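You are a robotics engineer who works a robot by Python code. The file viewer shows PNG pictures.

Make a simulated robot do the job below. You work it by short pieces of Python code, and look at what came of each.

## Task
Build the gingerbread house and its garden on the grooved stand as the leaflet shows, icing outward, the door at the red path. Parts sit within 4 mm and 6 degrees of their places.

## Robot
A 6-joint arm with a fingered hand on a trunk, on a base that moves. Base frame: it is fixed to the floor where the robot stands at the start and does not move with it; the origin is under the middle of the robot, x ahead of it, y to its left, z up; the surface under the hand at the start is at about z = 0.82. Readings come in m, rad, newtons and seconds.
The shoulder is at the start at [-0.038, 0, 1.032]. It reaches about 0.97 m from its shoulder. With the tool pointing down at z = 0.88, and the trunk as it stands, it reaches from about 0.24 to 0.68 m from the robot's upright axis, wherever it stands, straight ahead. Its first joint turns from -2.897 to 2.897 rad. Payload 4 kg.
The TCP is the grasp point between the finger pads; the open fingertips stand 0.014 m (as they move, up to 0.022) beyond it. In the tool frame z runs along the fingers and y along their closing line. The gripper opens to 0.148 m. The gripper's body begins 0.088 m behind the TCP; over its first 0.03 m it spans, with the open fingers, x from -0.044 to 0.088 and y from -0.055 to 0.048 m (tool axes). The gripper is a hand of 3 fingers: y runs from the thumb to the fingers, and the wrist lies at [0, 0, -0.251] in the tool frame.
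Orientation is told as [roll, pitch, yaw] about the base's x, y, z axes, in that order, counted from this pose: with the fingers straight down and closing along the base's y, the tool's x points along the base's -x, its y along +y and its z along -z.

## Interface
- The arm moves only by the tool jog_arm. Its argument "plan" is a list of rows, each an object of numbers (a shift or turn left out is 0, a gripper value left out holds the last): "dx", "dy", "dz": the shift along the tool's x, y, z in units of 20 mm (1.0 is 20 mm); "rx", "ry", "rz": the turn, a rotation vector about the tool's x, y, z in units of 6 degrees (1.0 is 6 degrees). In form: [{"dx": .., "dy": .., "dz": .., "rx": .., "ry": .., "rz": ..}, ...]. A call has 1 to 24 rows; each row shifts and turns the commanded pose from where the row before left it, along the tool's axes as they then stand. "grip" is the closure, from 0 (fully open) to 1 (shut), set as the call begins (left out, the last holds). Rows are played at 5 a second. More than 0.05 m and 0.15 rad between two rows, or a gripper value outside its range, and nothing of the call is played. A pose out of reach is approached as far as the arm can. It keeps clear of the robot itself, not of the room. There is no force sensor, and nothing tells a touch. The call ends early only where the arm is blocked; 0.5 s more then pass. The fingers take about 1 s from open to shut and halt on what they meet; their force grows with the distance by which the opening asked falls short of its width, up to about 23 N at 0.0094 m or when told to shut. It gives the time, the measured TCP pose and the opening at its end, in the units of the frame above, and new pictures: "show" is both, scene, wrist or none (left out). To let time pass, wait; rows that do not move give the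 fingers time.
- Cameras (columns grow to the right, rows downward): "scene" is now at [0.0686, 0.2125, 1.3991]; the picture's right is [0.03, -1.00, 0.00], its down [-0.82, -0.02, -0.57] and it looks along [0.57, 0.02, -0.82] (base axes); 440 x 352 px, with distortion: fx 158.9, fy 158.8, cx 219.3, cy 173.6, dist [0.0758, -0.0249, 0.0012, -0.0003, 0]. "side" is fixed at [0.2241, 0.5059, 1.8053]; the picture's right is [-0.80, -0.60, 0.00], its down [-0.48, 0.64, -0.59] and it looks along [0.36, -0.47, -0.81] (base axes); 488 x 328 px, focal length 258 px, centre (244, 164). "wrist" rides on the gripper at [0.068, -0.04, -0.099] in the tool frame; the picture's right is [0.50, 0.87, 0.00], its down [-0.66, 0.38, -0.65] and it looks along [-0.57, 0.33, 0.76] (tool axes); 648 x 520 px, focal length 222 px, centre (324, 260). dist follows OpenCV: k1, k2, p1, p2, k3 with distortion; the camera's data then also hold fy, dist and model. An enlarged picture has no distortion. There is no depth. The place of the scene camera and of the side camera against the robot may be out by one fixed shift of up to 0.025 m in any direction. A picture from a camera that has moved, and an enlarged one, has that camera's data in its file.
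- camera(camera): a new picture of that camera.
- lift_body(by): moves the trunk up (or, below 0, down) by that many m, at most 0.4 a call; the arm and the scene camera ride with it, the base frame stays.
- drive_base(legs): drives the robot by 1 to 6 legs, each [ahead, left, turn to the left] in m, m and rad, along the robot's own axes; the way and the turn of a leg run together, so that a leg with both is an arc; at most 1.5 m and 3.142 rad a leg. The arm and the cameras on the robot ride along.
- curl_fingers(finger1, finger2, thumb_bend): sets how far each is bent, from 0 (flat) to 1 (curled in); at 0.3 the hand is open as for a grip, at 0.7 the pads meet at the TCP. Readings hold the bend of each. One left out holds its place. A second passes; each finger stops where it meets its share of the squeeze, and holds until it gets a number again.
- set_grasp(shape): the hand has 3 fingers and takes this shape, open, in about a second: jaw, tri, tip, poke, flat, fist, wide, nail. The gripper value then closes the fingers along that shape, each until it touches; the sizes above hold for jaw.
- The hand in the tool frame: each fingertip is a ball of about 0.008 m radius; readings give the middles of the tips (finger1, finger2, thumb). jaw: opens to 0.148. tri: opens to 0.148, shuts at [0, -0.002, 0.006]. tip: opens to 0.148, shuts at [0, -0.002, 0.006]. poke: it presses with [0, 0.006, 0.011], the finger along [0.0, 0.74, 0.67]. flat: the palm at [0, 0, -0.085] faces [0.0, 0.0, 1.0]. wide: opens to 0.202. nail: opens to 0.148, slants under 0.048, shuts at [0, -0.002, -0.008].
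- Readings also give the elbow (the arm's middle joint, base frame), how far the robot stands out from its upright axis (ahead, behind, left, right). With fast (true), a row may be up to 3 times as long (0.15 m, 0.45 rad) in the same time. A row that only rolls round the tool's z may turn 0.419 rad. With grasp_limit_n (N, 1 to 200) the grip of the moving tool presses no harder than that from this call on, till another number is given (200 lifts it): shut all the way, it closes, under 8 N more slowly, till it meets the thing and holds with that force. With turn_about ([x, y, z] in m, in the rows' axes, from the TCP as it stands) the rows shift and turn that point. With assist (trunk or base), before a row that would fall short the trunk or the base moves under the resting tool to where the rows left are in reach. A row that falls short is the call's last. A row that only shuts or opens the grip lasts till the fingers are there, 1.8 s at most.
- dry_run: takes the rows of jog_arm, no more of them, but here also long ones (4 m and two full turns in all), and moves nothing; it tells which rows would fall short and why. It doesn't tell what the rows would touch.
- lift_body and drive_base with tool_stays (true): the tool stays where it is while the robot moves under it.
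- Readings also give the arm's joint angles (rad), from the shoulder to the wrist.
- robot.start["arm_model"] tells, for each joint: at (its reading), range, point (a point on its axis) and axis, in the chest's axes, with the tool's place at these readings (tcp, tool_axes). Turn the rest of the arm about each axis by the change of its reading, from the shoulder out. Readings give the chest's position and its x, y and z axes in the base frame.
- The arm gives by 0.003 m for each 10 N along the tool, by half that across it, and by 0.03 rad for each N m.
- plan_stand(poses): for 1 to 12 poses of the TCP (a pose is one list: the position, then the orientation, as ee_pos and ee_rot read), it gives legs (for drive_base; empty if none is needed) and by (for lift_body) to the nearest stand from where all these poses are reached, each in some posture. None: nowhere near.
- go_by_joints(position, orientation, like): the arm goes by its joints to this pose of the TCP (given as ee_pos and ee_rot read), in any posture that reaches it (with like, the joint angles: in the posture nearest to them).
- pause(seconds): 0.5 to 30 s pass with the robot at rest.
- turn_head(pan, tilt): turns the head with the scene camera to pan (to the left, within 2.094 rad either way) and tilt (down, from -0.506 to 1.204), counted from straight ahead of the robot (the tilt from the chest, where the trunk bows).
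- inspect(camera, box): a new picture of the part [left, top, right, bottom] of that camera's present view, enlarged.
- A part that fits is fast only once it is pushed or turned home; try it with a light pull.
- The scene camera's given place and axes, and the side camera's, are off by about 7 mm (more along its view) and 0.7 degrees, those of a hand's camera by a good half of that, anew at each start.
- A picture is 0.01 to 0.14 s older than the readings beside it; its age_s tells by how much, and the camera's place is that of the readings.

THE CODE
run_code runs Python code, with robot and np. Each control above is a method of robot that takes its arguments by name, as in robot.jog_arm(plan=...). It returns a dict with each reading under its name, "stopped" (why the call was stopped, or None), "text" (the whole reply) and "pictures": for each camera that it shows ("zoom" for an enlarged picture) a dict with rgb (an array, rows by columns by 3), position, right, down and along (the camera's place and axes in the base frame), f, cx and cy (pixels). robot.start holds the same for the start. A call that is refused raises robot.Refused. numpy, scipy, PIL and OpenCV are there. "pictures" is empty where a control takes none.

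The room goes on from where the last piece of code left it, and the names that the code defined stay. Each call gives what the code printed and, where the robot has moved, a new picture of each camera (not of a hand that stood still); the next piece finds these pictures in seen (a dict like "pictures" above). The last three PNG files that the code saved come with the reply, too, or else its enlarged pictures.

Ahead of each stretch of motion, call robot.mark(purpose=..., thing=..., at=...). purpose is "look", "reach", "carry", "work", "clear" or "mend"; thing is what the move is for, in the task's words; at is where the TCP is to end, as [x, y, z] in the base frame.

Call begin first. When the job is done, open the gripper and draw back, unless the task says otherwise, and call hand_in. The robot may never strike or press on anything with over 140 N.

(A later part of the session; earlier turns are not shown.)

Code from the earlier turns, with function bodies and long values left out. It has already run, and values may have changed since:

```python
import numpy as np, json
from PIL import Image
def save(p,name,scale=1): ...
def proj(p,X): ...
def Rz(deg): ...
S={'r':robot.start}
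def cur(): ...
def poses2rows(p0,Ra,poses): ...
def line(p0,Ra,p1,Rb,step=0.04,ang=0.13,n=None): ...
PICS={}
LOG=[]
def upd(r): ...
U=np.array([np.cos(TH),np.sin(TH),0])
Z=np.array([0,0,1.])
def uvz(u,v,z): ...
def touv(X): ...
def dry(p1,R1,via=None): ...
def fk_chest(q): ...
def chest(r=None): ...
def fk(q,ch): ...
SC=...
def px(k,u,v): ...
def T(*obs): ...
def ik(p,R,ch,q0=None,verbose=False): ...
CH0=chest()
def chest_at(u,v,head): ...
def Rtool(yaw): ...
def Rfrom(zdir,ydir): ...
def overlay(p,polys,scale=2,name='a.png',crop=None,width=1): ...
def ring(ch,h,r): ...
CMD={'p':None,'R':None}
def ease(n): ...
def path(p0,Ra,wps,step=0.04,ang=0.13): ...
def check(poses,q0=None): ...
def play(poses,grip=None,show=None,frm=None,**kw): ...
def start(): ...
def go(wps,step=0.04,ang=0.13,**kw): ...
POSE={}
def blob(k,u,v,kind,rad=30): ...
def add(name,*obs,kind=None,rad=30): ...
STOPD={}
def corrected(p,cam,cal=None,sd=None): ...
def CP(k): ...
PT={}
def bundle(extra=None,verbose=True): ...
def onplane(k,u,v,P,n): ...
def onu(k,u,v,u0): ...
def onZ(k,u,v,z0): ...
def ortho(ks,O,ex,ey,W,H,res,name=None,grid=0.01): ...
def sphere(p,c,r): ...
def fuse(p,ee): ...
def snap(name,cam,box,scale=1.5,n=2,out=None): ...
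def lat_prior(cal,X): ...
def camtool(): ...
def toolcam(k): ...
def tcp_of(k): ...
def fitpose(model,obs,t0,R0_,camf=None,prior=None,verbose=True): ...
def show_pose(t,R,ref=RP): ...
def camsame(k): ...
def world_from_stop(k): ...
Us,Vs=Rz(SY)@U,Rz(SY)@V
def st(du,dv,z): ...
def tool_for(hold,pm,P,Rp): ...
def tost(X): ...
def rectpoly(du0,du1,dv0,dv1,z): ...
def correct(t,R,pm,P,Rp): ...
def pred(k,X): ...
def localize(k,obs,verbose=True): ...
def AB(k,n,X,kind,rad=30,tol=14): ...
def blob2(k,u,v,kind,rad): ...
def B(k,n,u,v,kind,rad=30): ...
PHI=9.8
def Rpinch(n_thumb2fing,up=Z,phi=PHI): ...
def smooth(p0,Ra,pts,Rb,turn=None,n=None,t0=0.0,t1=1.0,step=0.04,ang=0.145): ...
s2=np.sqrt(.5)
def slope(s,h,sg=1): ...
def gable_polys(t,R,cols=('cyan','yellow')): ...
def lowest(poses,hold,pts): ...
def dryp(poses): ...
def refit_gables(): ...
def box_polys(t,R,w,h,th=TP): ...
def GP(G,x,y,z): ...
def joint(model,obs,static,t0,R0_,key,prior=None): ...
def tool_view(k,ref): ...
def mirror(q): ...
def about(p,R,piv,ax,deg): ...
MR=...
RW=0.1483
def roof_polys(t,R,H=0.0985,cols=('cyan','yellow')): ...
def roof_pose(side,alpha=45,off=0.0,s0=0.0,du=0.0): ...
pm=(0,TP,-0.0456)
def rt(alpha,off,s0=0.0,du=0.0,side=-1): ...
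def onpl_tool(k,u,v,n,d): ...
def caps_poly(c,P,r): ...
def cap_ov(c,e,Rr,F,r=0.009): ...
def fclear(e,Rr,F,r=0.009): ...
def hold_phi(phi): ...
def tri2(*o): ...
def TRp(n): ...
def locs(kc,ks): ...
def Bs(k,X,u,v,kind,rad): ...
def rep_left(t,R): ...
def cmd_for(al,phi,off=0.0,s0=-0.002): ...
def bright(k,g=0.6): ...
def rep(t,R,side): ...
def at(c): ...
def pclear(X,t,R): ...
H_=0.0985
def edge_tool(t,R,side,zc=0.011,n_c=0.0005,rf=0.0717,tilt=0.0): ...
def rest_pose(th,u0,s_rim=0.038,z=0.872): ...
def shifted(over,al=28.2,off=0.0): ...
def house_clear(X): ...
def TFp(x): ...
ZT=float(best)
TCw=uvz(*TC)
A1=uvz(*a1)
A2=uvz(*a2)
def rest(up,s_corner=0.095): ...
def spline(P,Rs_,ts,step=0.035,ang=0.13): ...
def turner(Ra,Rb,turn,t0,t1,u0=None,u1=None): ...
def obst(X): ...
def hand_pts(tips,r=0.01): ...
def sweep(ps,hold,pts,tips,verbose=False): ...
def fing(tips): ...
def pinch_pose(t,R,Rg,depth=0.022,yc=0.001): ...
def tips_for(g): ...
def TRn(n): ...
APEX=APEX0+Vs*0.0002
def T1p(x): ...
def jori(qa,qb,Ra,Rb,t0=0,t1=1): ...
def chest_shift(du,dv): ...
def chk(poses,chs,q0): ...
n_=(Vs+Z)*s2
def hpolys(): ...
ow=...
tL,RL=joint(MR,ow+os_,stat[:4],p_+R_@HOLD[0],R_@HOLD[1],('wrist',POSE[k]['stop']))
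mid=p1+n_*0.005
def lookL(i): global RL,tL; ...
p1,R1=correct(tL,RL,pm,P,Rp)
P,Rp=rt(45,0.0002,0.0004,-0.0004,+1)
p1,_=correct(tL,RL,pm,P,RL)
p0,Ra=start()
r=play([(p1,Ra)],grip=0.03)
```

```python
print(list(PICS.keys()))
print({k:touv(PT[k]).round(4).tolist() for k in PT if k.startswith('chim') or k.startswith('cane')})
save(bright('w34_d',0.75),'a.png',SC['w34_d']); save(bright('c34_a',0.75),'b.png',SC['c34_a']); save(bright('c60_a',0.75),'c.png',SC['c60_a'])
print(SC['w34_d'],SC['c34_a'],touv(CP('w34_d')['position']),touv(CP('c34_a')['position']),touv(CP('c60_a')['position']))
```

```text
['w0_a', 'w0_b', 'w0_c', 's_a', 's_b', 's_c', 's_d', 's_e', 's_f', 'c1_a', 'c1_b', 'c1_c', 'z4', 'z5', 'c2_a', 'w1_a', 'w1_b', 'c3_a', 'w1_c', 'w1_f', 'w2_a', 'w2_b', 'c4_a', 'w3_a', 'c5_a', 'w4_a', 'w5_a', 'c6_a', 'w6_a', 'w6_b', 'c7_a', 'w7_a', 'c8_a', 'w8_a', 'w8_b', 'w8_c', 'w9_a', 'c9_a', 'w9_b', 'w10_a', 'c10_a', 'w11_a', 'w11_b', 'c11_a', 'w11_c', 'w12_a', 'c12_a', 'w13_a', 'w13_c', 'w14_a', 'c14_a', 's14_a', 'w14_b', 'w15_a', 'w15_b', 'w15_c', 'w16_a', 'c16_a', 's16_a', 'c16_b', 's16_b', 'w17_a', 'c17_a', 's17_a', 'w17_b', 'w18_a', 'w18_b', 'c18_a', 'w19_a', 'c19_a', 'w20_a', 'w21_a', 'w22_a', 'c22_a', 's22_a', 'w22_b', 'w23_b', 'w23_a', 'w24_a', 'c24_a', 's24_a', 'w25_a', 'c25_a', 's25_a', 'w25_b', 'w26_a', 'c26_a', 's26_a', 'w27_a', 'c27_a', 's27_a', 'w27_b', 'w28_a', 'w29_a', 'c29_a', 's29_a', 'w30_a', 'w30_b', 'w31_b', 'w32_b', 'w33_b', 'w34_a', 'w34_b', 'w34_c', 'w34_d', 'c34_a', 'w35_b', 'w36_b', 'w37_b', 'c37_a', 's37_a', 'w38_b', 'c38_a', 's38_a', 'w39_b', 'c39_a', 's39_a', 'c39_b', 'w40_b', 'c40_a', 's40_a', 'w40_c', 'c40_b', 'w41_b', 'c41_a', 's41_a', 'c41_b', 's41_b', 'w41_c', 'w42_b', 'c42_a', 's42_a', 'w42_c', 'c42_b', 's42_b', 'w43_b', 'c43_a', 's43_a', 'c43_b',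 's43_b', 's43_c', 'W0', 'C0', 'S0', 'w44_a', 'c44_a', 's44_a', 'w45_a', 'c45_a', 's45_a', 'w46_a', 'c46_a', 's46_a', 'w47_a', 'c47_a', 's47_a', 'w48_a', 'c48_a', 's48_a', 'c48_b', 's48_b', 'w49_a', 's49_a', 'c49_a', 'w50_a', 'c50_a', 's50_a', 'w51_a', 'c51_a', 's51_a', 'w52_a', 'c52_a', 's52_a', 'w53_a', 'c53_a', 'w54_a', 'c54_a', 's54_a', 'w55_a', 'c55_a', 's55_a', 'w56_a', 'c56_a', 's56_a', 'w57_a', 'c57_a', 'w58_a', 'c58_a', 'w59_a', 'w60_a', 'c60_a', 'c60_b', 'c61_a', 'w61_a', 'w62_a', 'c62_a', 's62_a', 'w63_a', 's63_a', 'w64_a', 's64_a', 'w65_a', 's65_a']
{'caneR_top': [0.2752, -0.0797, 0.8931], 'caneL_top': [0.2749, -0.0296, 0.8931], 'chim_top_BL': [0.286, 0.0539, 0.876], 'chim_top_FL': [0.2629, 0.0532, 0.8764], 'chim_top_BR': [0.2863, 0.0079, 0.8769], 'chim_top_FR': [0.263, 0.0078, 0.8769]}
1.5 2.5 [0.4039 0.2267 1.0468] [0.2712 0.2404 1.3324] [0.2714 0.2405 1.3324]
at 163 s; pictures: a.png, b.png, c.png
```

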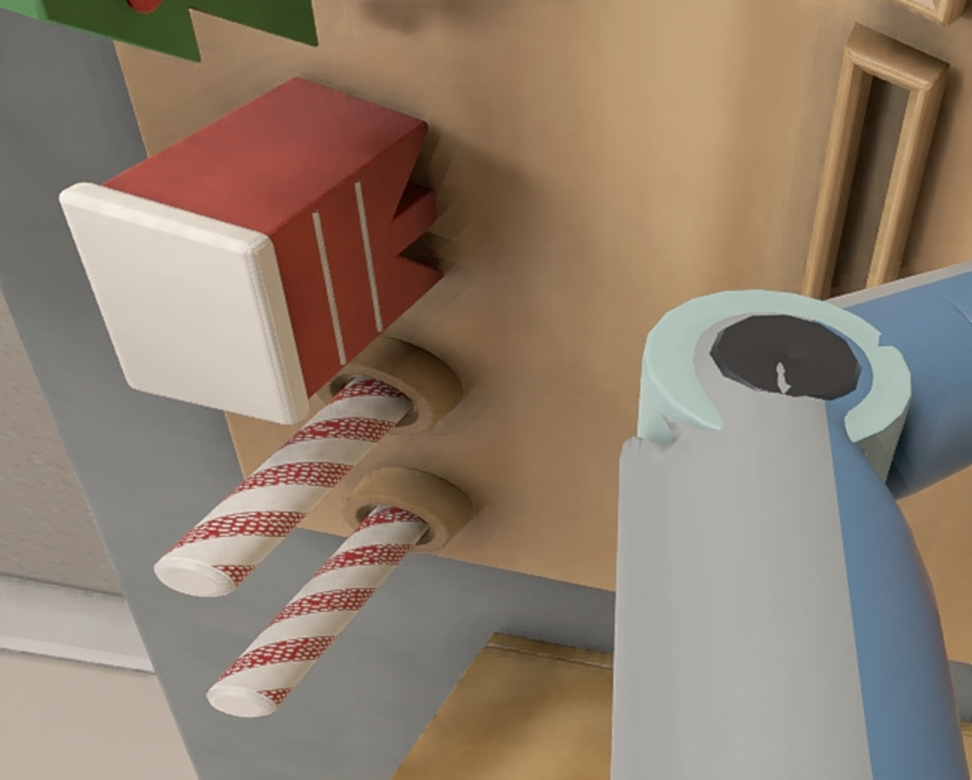

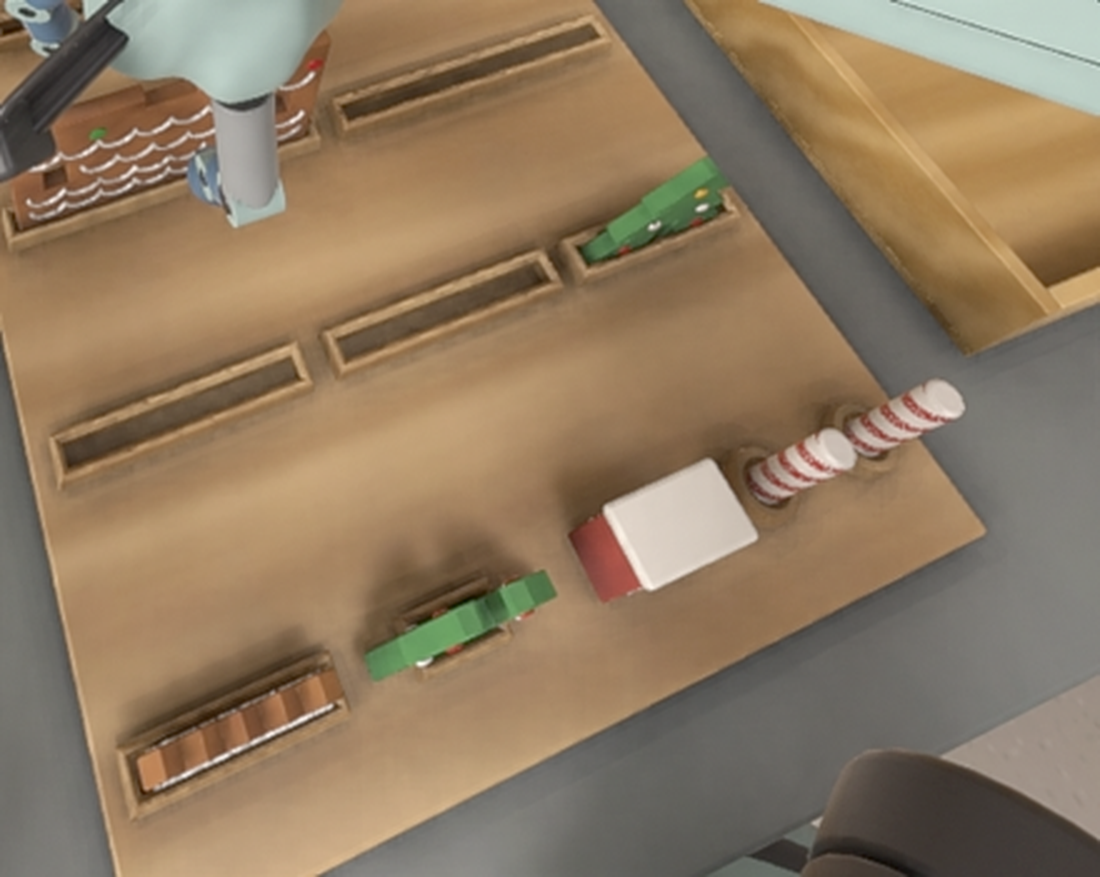

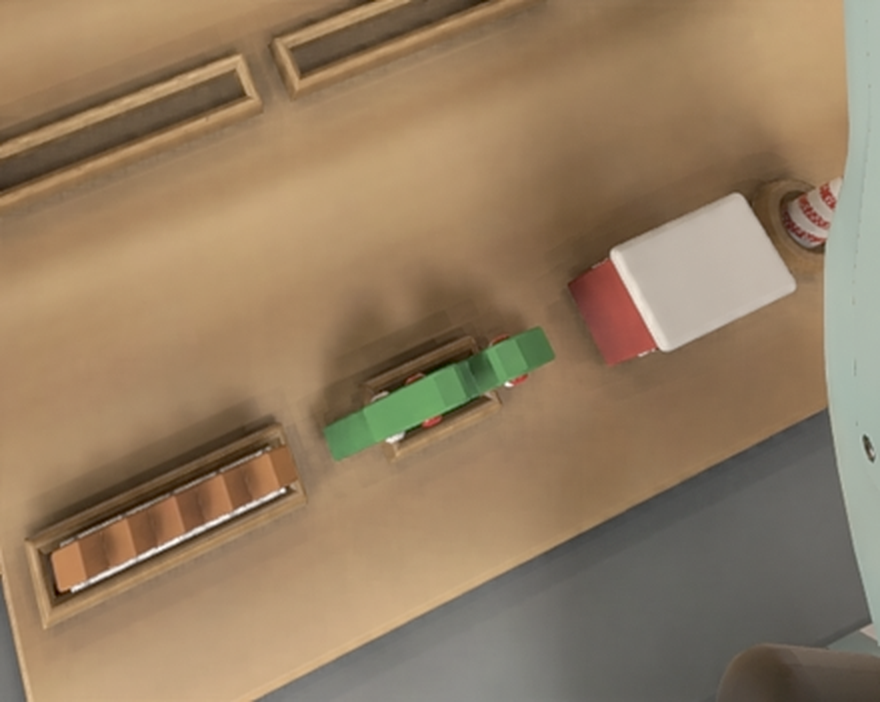

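```python
kw,kc='w34_d','c34_a'
for n,a,b in [('capFL',(63,197),(648,590)),('capBL',(250,250),(604,509)),('capBR',(285,420),(710,459)),('capFR',(131,387),(756,537)),('botBL',(429,122),(569,535)),('botFL',(297,76),(604,602)),('caneL',(189,578),(836,452)),('caneR',(240,703),(943,401))]:
    X,e=tri2((kw,*a),(kc,*b)); print(n,touv(X),e)
for ub in (0.2845,):
    for n,a in [('botBL',(429,122)),('topBL',(270,238)),('botBR',(444,273)),('vL',(393,218)),('vR',(398,256)),('tenL',(435,191)),('tenR',(437,222)),('l1L',(316,212)),('l1R',(344,363)),('l2L',(358,181)),('l2R',(380,330)),('topBR',(308,398))]:
        print(n,touv(onplane(kw,*a,uvz(ub,0,0),U)))
import matplotlib
for k in ['z4','z5','s_d','s_e','s_f','w0_a','w0_b','w0_c','c1_a','c1_b','c1_c']: print(k,POSE[k]['cam'],PICS[k]['rgb'].shape,SC[k])
ims=[Image.fromarray(PICS[k]['rgb']).resize((440,352)) for k in ['z4','z5','s_d','s_e','s_f','w0_a','w0_b','w0_c','c1_a','c1_b','c1_c','s_b']]
M=Image.new('RGB',(440*4,352*3))
for i,im in enumerate(ims): M.paste(im,(440*(i%4),352*(i//4)))
M.save('a.png')
```

```text
capFL [0.2633 0.0543 0.8777] [0.0006 0.0006]
capBL [0.2867 0.055  0.8781] [0.0005 0.0005]
capBR [0.2866 0.0097 0.8783] [0.0008 0.0008]
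capFR [0.2636 0.0092 0.878 ] [0.0002 0.0002]
botBL [0.2852 0.0519 0.8237] [0.0003 0.0003]
botFL [0.2639 0.0516 0.8237] [0.0005 0.0005]
caneL [ 0.2749 -0.0275  0.8939] [0.0002 0.0002]
caneR [ 0.2755 -0.0773  0.8938] [0.0004 0.0004]
botBL [0.2845 0.0512 0.8225]
topBL [0.2845 0.0505 0.8698]
botBR [0.2845 0.0084 0.8221]
vL [0.2845 0.0346 0.8373]
vR [0.2845 0.024  0.8372]
tenL [0.2845 0.033  0.8227]
tenR [0.2845 0.0244 0.823 ]
l1L [0.2845 0.0491 0.8581]
l1R [0.2845 0.0084 0.8579]
l2L [0.2845 0.0493 0.846 ]
l2R [0.2845 0.0086 0.846 ]
topBR [0.2845 0.0078 0.8691]
Traceback (most recent call last):
  File "code166", line 7, in <module>
    import matplotlib
ModuleNotFoundError: No module named 'matplotlib'
at 163 s; pictures: none, as the robot has not moved
```

```python
ks='s65_a'
localize(ks,[B(ks,'red1',798,547,'red',40),B(ks,'red2',853,567,'red',40),B(ks,'red3',908,587,'red',40),(ks,'sockR',906,463),(ks,'sockL',815,656)])
k='w65_a'
ow5=[B(k,'redR',545,116,'red',50),B(k,'gR',469,323,'green',35),B(k,'gL',380,565,'green',25),B(k,'redL',353,641,'red',22),(k,(-RW/2,0,-H_),584,731),(k,(0.0128,0,0),360,378),(k,'hRot',620,245),(k,'hRob',719,314),(k,'hRib',683,365),(k,'hLib',499,653)]
os5=[B(ks,'redL',318,313,'red',22),B(ks,'gR',590,408,'green',22),B(ks,'redR',683,440,'red',22)]
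STOPD[('wrist',POSE[k]['stop'])]=STOPD[('wrist',POSE['w64_a']['stop'])].copy()
TL0=joint(MR,ow5+os5,[B(k,'red3',898,94,'red',55),B(k,'red2',841,178,'red',45)],tL,RL,('wrist',POSE[k]['stop'])); rep(*TL0,+1)
CHP=uvz(0.2748,0.0305,0.8775)   # chimney top centre in the rack
for phi in (0,4,7,10):
    Rc=Rpinch(U,Z,phi)
    pk=CHP-Rc@np.array([0,-0.010,0.0]); q,e=ik(pk,Rc,chest(),[0.9,-0.9,0,2.4,0,1.3,0]); 
    pl=APEX+Z*(0.0446+0.022)-Rc@np.array([0,-0.010,0.0]); q2,e2=ik(pl,Rc,chest(),[0.2,0.5,0,0.7,0,1.6,0])
    print(phi,q.round(2),round(e,4),q2.round(2),round(e2,4))
print(PHI)
```

```text
s65_a shift [-0.   0.  -0.1  0.   0.1 -0. ] res [0.08 0.16 0.16 0.32 0.16]
res [1.7 1.8 1.1 1.2 2.3 1.  2.4 1.5 1.  1.3 0.7 0.4 0.7 0.5 0.6] stop [-0.7  4.  -1.9  1.7  0.3  0.1]
alpha 44.8  gap to shoulder 1.6 mm  s0 0.5  du -0.9 yaw/roll [ 0.65 -0.01]
  lug corners in plate (x,depth from underside,s): [(53.8, 9.5, 35.8), (53.9, 11.9, 38.3), (53.9, 11.9, 50.3), (53.8, 9.3, 52.8)]
  lug corners in plate (x,depth from underside,s): [(-55.4, 10.7, 35.8), (-55.3, 13.2, 38.3), (-55.3, 13.1, 50.3), (-55.4, 10.6, 52.8)]
0 [ 1.08 -0.4   0.    2.48  0.24  0.97 -1.21] 0.0 [ 0.21  0.75  0.    0.21  0.05  1.94 -0.19] 0.0034
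4 [ 1.15 -0.42  0.    2.5   0.33  0.96 -1.34] 0.0 [ 0.21  0.58  0.    0.54  0.06  1.72 -0.2 ] 0.0
7 [ 1.21 -0.43  0.    2.52  0.4   0.97 -1.43] 0.0 [ 0.22  0.5   0.    0.7   0.07  1.6  -0.21] 0.0
10 [ 1.27 -0.44  0.    2.54  0.47  0.97 -1.53] 0.0 [ 0.22  0.44  0.    0.82  0.09  1.49 -0.22] 0.0
9.8
at 163 s; pictures: none, as the robot has not moved
```

```python
def obst(X):
    X=np.atleast_2d(X); q=touv(X); d=X-APEX; a=np.abs(d@Vs); zz=d@Z
    roof=np.max(np.c_[np.abs(d@Us)-0.0755,(a+zz)*s2-np.where(np.abs(np.abs(d@Us)-0.0546)<0.012,0.014,0.009),(a-zz)*s2-0.101,-(a+zz)*s2,zz-0.006],axis=1)
    body=np.max(np.c_[np.abs(d@Us)-0.060,a-0.061,(a+zz)*s2],axis=1)
    out=dict(house=min(roof.min(),body.min()))
    out['pitcher']=min(np.maximum(np.hypot(q[:,0]-0.575,q[:,1]-0.40)-0.07,q[:,2]-0.995).min(),np.maximum(np.hypot(q[:,0]-0.638,q[:,1]-0.336)-0.012,q[:,2]-0.98).min())
    out['low']=(q[:,2]-np.where(q[:,0]>0.62,0.841,0.834)).min(); out['wall']=(0.868-q[:,0]).min()
    a=(X-TCw)@A1; b=(X-TCw)@A2; out['tray']=np.max(np.c_[-a,-b,q[:,2]-ZT],axis=1).min()
    for n,(c,h) in BOX.items(): out[n]=np.linalg.norm(np.maximum(np.abs(q-c)-h,0),axis=1).min()
    return out
BOX={'chim':((0.2748,0.0305,0.85),(0.012,0.023,0.028)),'caneL':((0.275,-0.029,0.858),(0.0056,0.0056,0.035)),'caneR':((0.275,-0.079,0.858),(0.0056,0.0056,0.035)),'tree1':((0.275,0.113,0.852),(0.005,0.036,0.03)),'fence':((0.275,0.2,0.84),(0.005,0.035,0.02)),'tree2':((0.369,-0.05,0.855),(0.005,0.032,0.033))}
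print(touv(A1),touv(A2))
p0,Ra=start(); d_=(Vs-Z)*s2
Rc=Rpinch(U,Z,7); pk=CHP-Rc@np.array([0,-0.010,0.0]); pHv=pk-Rc[:,2]*0.055
pw=p0+n_*0.02+d_*0.002
Pp=[pw,p0+n_*0.05+d_*0.002+uvz(-0.01,0,0.003),uvz(0.66,0.17,1.0),uvz(0.45,0.07,0.99),uvz(0.31,0.033,0.965),pHv]
qa=np.array(S['r']['joint angles'])
ps=[(p0+n_*0.008+d_*0.0015,Ra),(pw,Ra)]+spline(Pp,turner(Ra,Rc,-90,0.15,0.9,0.05,0.6),None,step=0.04,ang=0.14)
print(len(ps),check(ps)); print(sweep(ps[1:],None,None,tips_for(0.03)),sweep(ps[4:],None,None,tips_for(0.55))); print(dryp(ps))
for p,R in ps: print(touv(p).round(3),end=' ')
```

```text
[-0.9998  0.0195 -0.    ] [-0.0124 -0.9999 -0.    ]
19 {'err': 0.0, 'qmin': array([-0.28, -0.51,  0.  ,  1.01, -0.82,  1.17, -1.44]), 'qmax': array([ 1.3 ,  0.58,  0.  ,  2.41,  0.36,  1.63, -1.13]), 'qend': array([ 1.3 , -0.51,  0.  ,  2.41,  0.36,  1.17, -1.44])}
{'house': 7, 'pitcher': 62, 'low': 51, 'wall': 26, 'tray': 110, 'chim': 62, 'caneL': 44, 'caneR': 54, 'tree1': 52, 'fence': 94, 'tree2': 50} {'house': 34, 'pitcher': 69, 'low': 71, 'wall': 114, 'tray': 128, 'chim': 37, 'caneL': 34, 'caneR': 67, 'tree1': 39, 'fence': 109, 'tree2': 64}
would fall short: row 14, 15, 16, 17, 18, 19 (row 14: the arm would meet the robot's body; short by 0.022 m and 0.087 rad; no clear posture reaches the last pose from here; it does with the base 0.1 m ahead and 0.0 to the left; it does with the tool turned by [0.227, 0.471, 0.052] rad about the base axes; with assist the robot looks for a place from which the rows are in reach)

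[0.76  0.166 0.929] [0.761 0.174 0.938] [0.748 0.198 0.965] [0.716 0.196 0.986] [0.687 0.184 0.995] [0.657 0.168 1.   ] [0.628 0.153 1.003] [0.602 0.139 1.004] [0.577 0.126 1.003] [0.552 0.114 1.   ] [0.528 0.102 0.998] [0.503 0.091 0.994] [0.478 0.081 0.992] [0.444 0.068 0.99 ] [0.408 0.056 0.989] [0.371 0.046 0.987] [0.337 0.037 0.979] [0.305 0.032 0.961] [0.278 0.03  0.933]
at 163 s; pictures: scene, wrist, side
```

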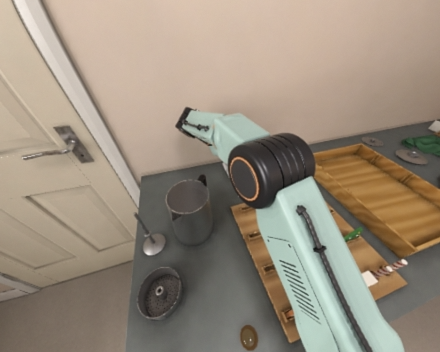

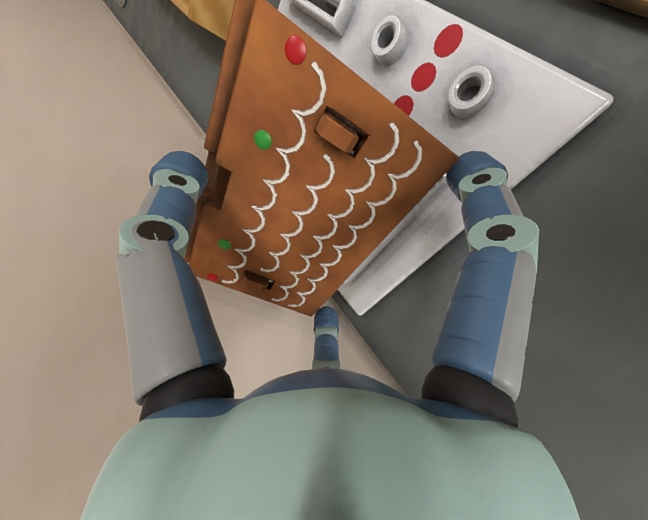

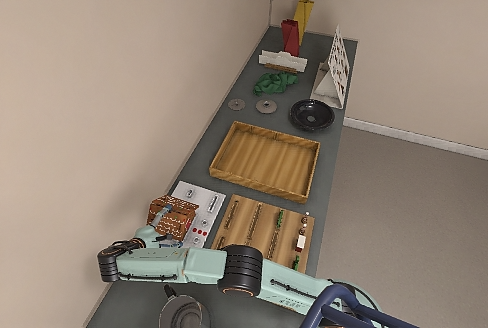

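```python
import time,re
def probe(p,R,via=None,full=False):
    p0,Ra=start(); via=via if via is not None else [(uvz(0.62,touv(p)[1]*0.5+0.1,1.0),Rc)]
    ps=[];a,b=p0,Ra
    for x,y in via+[(p,R)]: ps+=line(a,b,x,y,n=5); a,b=x,y
    t=robot.dry_run(plan=poses2rows(p0,Ra,ps))['text'].split('fingertips')[0]
    if full: return t
    if 'every row' in t: return 'ok'
    m=re.search(r'row ([\d, ]+) \(row \d+: ([^;]*);',t); rows=[int(x) for x in m.group(1).split(',')]
    return ('B' if 'body' in m.group(2) else 'J')+('' if rows[-1]==len(ps) else 'm')+str(len(rows))
sh=fk(np.array(S['r']['joint angles']),chest()); print([touv(x) if np.shape(x)==(3,) else None for x in sh])
t_=time.time()
print('     ',[ '%5.2f'%dv for dv in (-0.35,-0.25,-0.18,-0.1,0,0.1,0.2,0.3)])
for du in (0.10,0.15,0.2,0.25,0.3,0.35):
    print('%.2f'%du,['%5s'%probe(uvz(0.166+du,0.2167+dv,0.88),Rc) for dv in (-0.35,-0.25,-0.18,-0.1,0,0.1,0.2,0.3)])
print(time.time()-t_)
```

```text
[array([0.7601, 0.1588, 0.925 ]), None, None, None]
      ['-0.35', '-0.25', '-0.18', '-0.10', ' 0.00', ' 0.10', ' 0.20', ' 0.30']
0.10 ['   ok', '   B3', '   B3', '   J1', '   J1', '   J1', '   ok', '   ok']
0.15 ['   ok', '   B3', '   B3', '   J1', '   J1', '   J1', '   ok', '   ok']
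0.20 ['   ok', '   ok', '   B2', '   ok', '   ok', '   ok', '   ok', '   ok']
0.25 ['   ok', '   ok', '   B1', '   ok', '   ok', '   ok', '   ok', '   ok']
0.30 ['   ok', '   ok', '   ok', '   ok', '   ok', '   ok', '   ok', '   ok']
0.35 ['   ok', '   ok', '   ok', '   ok', '   ok', '   ok', '   ok', '   ok']
13.723268032073975
at 163 s; pictures: scene, wrist, side
```

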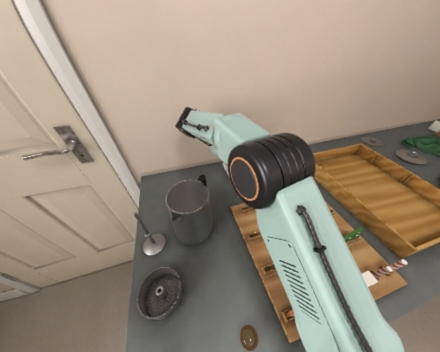

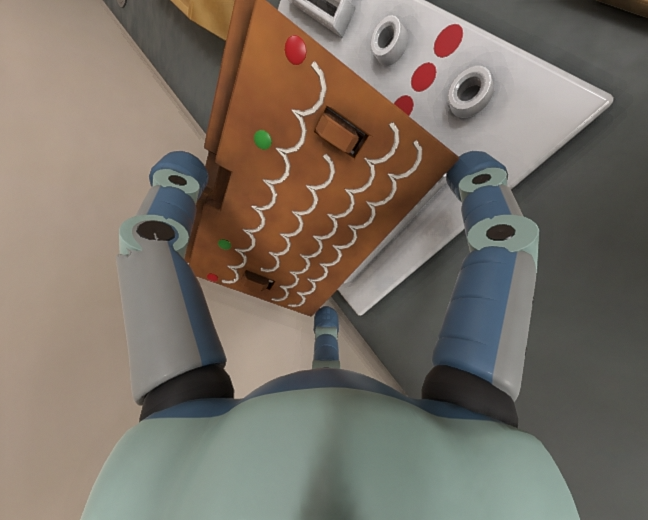

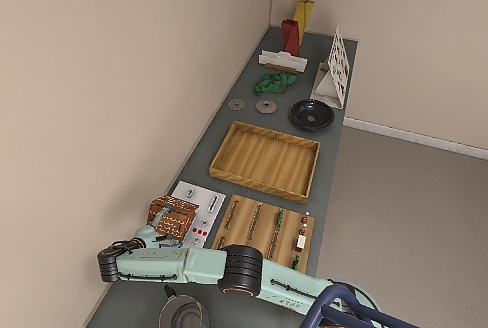

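```python
c_hi=(np.array(robot.start['chest position']),np.array(robot.start['chest axes']).T); print(c_hi, robot.start['trunk travel left (down, up)'], CH0)
print([ (l['chest position'],l['chest axes'][0]) for l in LOG[:5]])
def chest_at2(u,v,hi):
    Q=Rz(17.6); c=c_hi if hi else CH0
    return uvz(u,v,0)+Q@(c[0]-np.array([-0.001,0.0017,0])),Q@c[1]
print(touv(chest_at2(0.171,0.2155,0)[0]),touv(chest()[0]))
Rc=Rpinch(U,Z,3); gy=np.array([0,-0.010,-0.006])
for vs in (-0.135,-0.15,-0.165,-0.18):
    pk=CHP-Rc@gy; q,e=ik(pk,Rc,chest_at2(0.171,vs,0),[-0.9,-0.4,0,2.4,0,1.0,1]); 
    pl=APEX+Z*(0.0446+0.022)-Rc@gy; q2,e2=ik(pl,Rc,chest_at2(0.171,vs,1),[-0.4,0.5,0,0.7,0,1.6,0.4])
    print(vs,q.round(2),round(e,4),q2.round(2),round(e2,4),probe(pk+uvz(0,0.2155-vs,0),Rc),probe(pk+uvz(0,0.2155-vs,0.1),Rc))
```

```text
(array([-0.0676,  0.001 ,  1.0373]), array([[ 0.9828,  0.    ,  0.1848],
       [ 0.    ,  1.    ,  0.    ],
       [-0.1848,  0.    ,  0.9828]])) [-0.183, 0.134] (array([-0.059 ,  0.0004,  0.9369]), array([[ 0.9748,  0.    ,  0.2232],
       [ 0.    ,  1.    ,  0.    ],
       [-0.2232,  0.    ,  0.9748]]))
[([-0.0676, 0.0013, 1.0373], [0.9828, 0.0, -0.1848]), ([-0.0591, 0.0005, 0.937], [0.9748, 0.0, -0.2231]), ([-0.059, 0.0004, 0.9369], [0.9748, 0.0, -0.2232]), ([0.0555, 0.0823, 0.9375], [0.9285, 0.2968, -0.2234]), ([0.0875, 0.0905, 0.9372], [0.9284, 0.2968, -0.2234])]
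[0.113  0.2146 0.9369] [0.1101 0.2154 0.9374]
-0.135 [-1.11 -0.46  0.    2.55 -0.31  0.96  1.27] 0.0 [-0.4   0.75  0.    0.63 -0.09  1.54  0.38] 0.0 ok ok
-0.15 [-1.15 -0.42  0.    2.52 -0.31  0.95  1.31] 0.0 [-0.42  0.79  0.    0.55 -0.1   1.58  0.4 ] 0.0 ok ok
-0.165 [-1.18 -0.37  0.    2.49 -0.32  0.94  1.35] 0.0 [-0.44  0.85  0.    0.45 -0.1   1.63  0.42] 0.0 ok ok
-0.18 [-1.2  -0.33  0.    2.46 -0.32  0.94  1.38] 0.0 [-0.46  0.97  0.    0.21 -0.11  1.75  0.43] 0.0003 ok ok
at 163 s; pictures: scene, wrist, side
```

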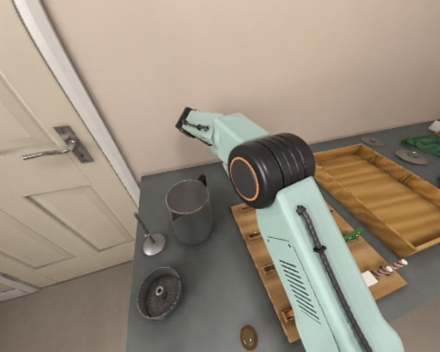

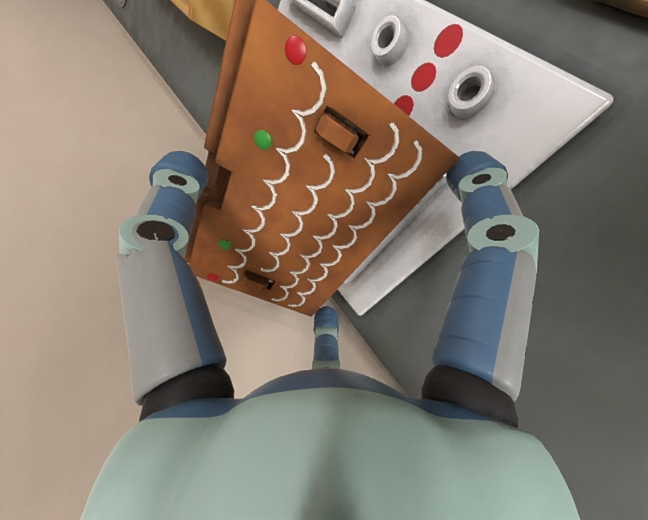

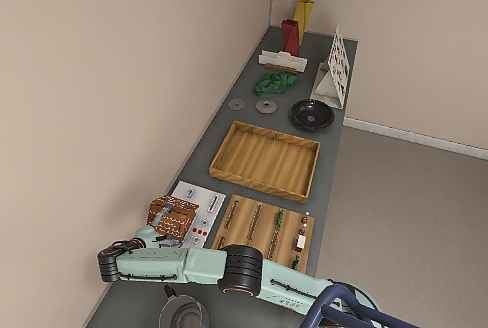

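```python
VS=-0.155; DV=VS-0.2155
pk=CHP-Rc@gy; pHv=pk-Rc[:,2]*0.085; pre_=pHv-uvz(0,DV,0); print(touv(pre_))
p0,Ra=start(); pw=p0+n_*0.02+d_*0.002
Pp=[pw,p0+n_*0.045+d_*0.002+uvz(-0.01,0,0.004),uvz(0.66,0.20,1.01),uvz(0.52,0.24,1.025),uvz(0.38,0.33,0.995),pre_]
ps=[(p0+n_*0.008+d_*0.0015,Ra),(pw,Ra)]+spline(Pp,turner(Ra,Rc,-90,0.15,0.9,0.04,0.45),None,step=0.04,ang=0.14)
print(len(ps),check(ps)); s1=sweep(ps[1:],None,None,tips_for(0.03)); s2_=sweep(ps[5:],None,None,tips_for(0.5)); print(s1,s2_); t=dryp(ps); print(t)
print(sweep([(pre_+uvz(0,DV*s,0),Rc) for s in np.linspace(0,1,15)],None,None,tips_for(0.5)))
if 'every row' in t and s1['pitcher']>30:
    robot.mark(purpose='clear',thing='left roof plate',at=ps[4][0].tolist())
    r=play(ps[:5])
    snap('w66_a','wrist',[100,60,560,420],2); snap('s66_a','side',[140,180,215,255],2.5)
    save(bright('s66_a',0.75),'a.png',2.5); save(bright('w66_a',0.6),'b.png',2)
```

```text
[0.2807 0.401  0.9569]
19 {'err': 0.0, 'qmin': array([-1.25, -0.55,  0.  ,  1.03, -0.82,  1.24, -1.26]), 'qmax': array([-0.04,  0.58,  0.  ,  2.32,  0.03,  1.61,  1.32]), 'qend': array([-1.25, -0.51,  0.  ,  2.32, -0.28,  1.24,  1.32])}
{'house': 7, 'pitcher': 36, 'low': 51, 'wall': 26, 'tray': 267, 'chim': 230, 'caneL': 283, 'caneR': 323, 'tree1': 166, 'fence': 128, 'tree2': 239} {'house': 58, 'pitcher': 51, 'low': 97, 'wall': 137, 'tray': 308, 'chim': 259, 'caneL': 315, 'caneR': 355, 'tree1': 192, 'fence': 145, 'tree2': 270}
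every row is in reach

{'house': 359, 'pitcher': 179, 'low': 97, 'wall': 542, 'tray': 127, 'chim': 60, 'caneL': 51, 'caneR': 78, 'tree1': 59, 'fence': 79, 'tree2': 75}
t 165.0 uvz [0.6893 0.2016 0.9999] err mm [ 0.6  0.5 -0.6] deg [ 0.07 -0.09 -0.06] w 0.1436 q [-0.223, 0.309, 0.0, 1.19, -0.524, 1.581, -1.241] stopped None
{"joints allow a turn about the tool's z of": [4.189, -1.745]}
at 165 s; pictures: scene, wrist, side, a.png, b.png
```

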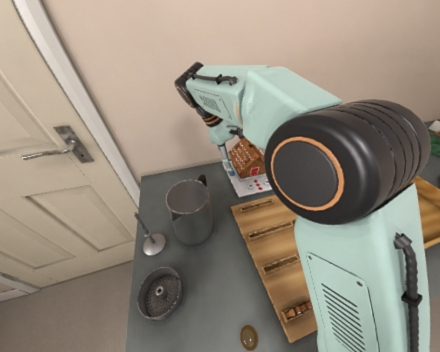

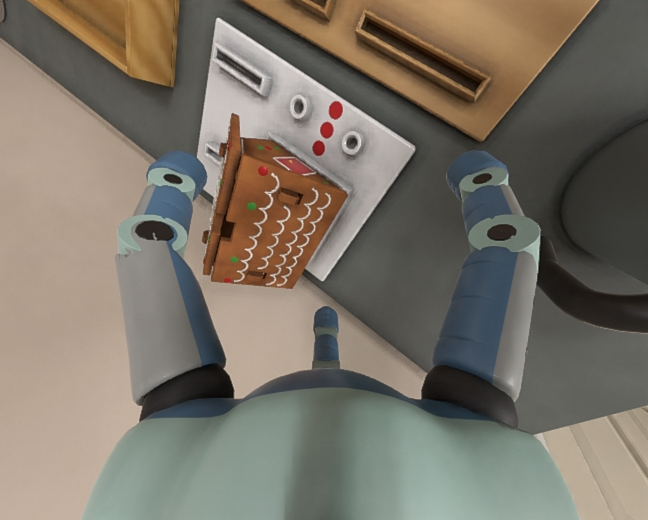

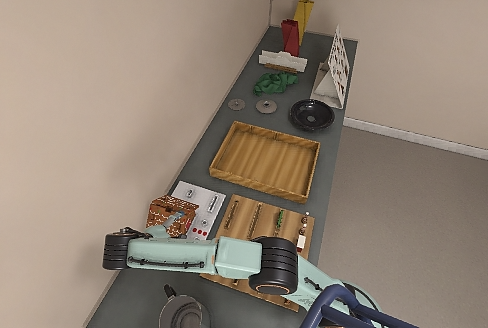

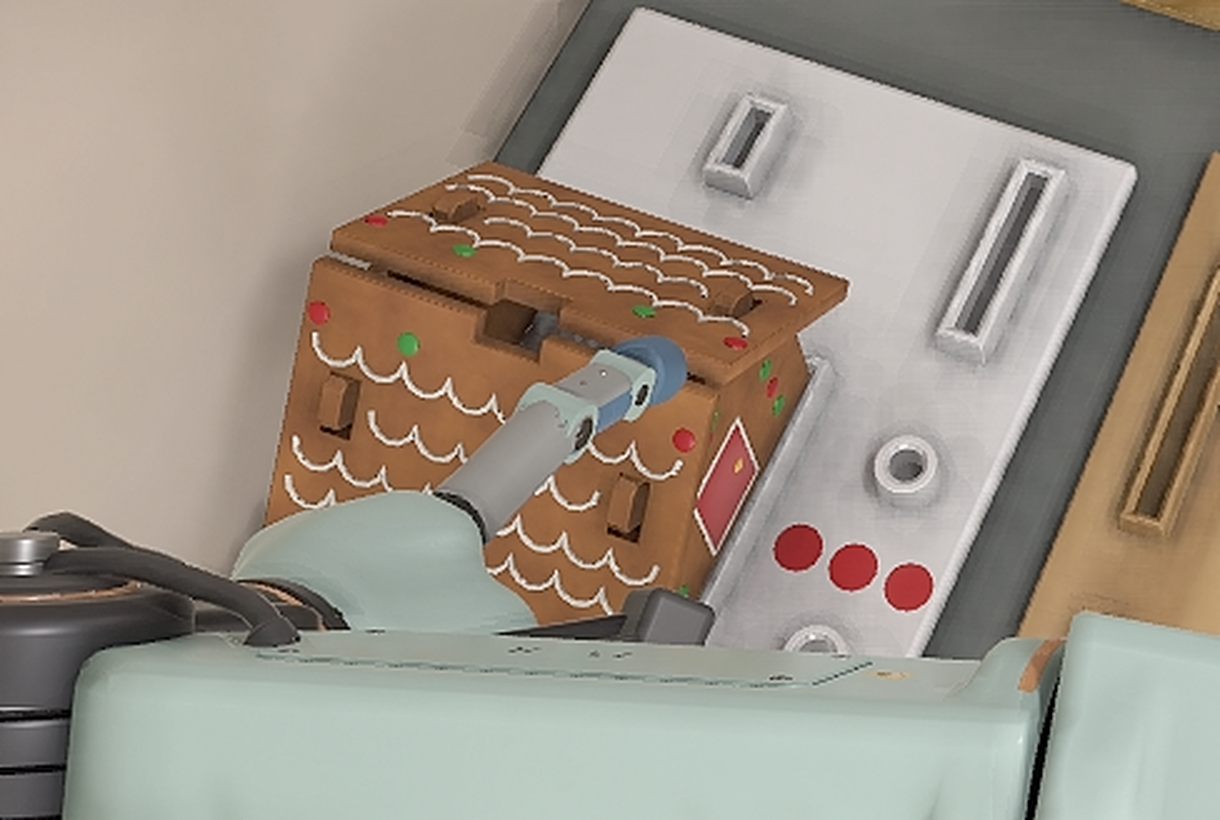

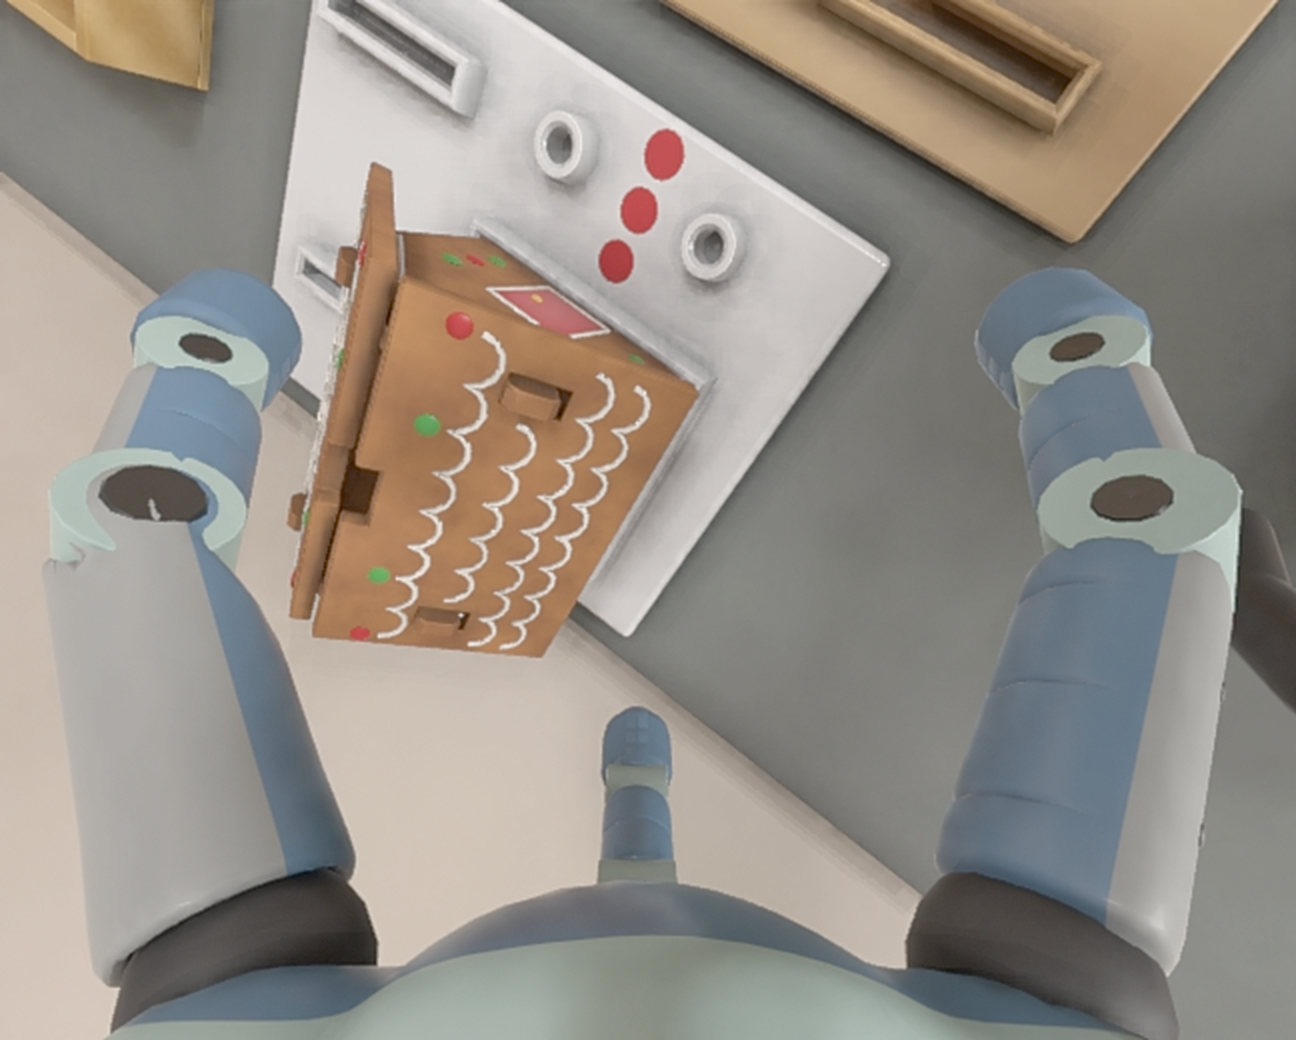

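```python
robot.mark(purpose='reach',thing='chimney',at=pre_.tolist())
r=play(ps[5:],grip=0.55)
snap('w67_a','wrist',[0,0,648,520],2)
snap('s67_a','side',[140,180,215,255],2.5)
snap('c67_a','scene',[220,125,305,200],2.5)
if r['stopped'] is None:
    robot.mark(purpose='reach',thing='chimney',at=pHv.tolist())
    r=upd(robot.drive_base(legs=[[0.0035,DV,0]])); CMD['p']=CMD['R']=None
    print(r['text']); print(touv(chest()[0]),touv(cur()[0]))
    snap('w68_a','wrist',[150,60,500,400],2,out='a')
    snap('c68_a','scene',[150,130,225,200],2.5,out='b')
    snap('s68_a','side',[140,180,215,255],2.5,out='c')
```

```text
t 168.3 uvz [0.2804 0.4009 0.9564] err mm [-0.3 -0.1 -0.5] deg [-0.06 -0.27 -0.02] w 0.0667 q [-1.258, -0.504, 0.0, 2.323, -0.284, 1.246, 1.337] stopped None
{"joints allow a turn about the tool's z of": [1.571, -4.189]}
t: 172.8
ee_pos: [0.2513, 0.1391, 0.9566]
ee_rot: [0.055, 0.001, -1.258]
gripper_width: 0.0667
shape: jaw
bend: [0.52, 0.52, 0.52]
fingertips: [[0.0351, 0.0197, 0.0067], [-0.0361, 0.0218, 0.0064], [0.0004, -0.0413, 0.0058]]
joint angles: [-1.253, -0.503, 0.0, 2.323, -0.279, 1.244, 1.328]
elbow: [0.2465, -0.2036, 1.2778]
trunk travel left (down, up): [-0.083, 0.234]
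robot x, y, heading: [0.1987, -0.0728, 0.308]
stands out: [0.26, 0.317, 0.355, 0.26]
chest position: [0.1468, -0.0908, 0.9362]
chest axes: [[0.9289, 0.2954, -0.2232], [-0.3031, 0.953, 0.0], [0.2127, 0.0676, 0.9748]]
head pan, tilt: [-0.302, 0.749]
stopped in leg 1: the robot was blocked; the commanded pose is now the measured one
[ 0.1116 -0.1317  0.9362] [0.282  0.0546 0.9566]
at 173 s; pictures: scene, wrist, side, a.png, b.png, c.png
```

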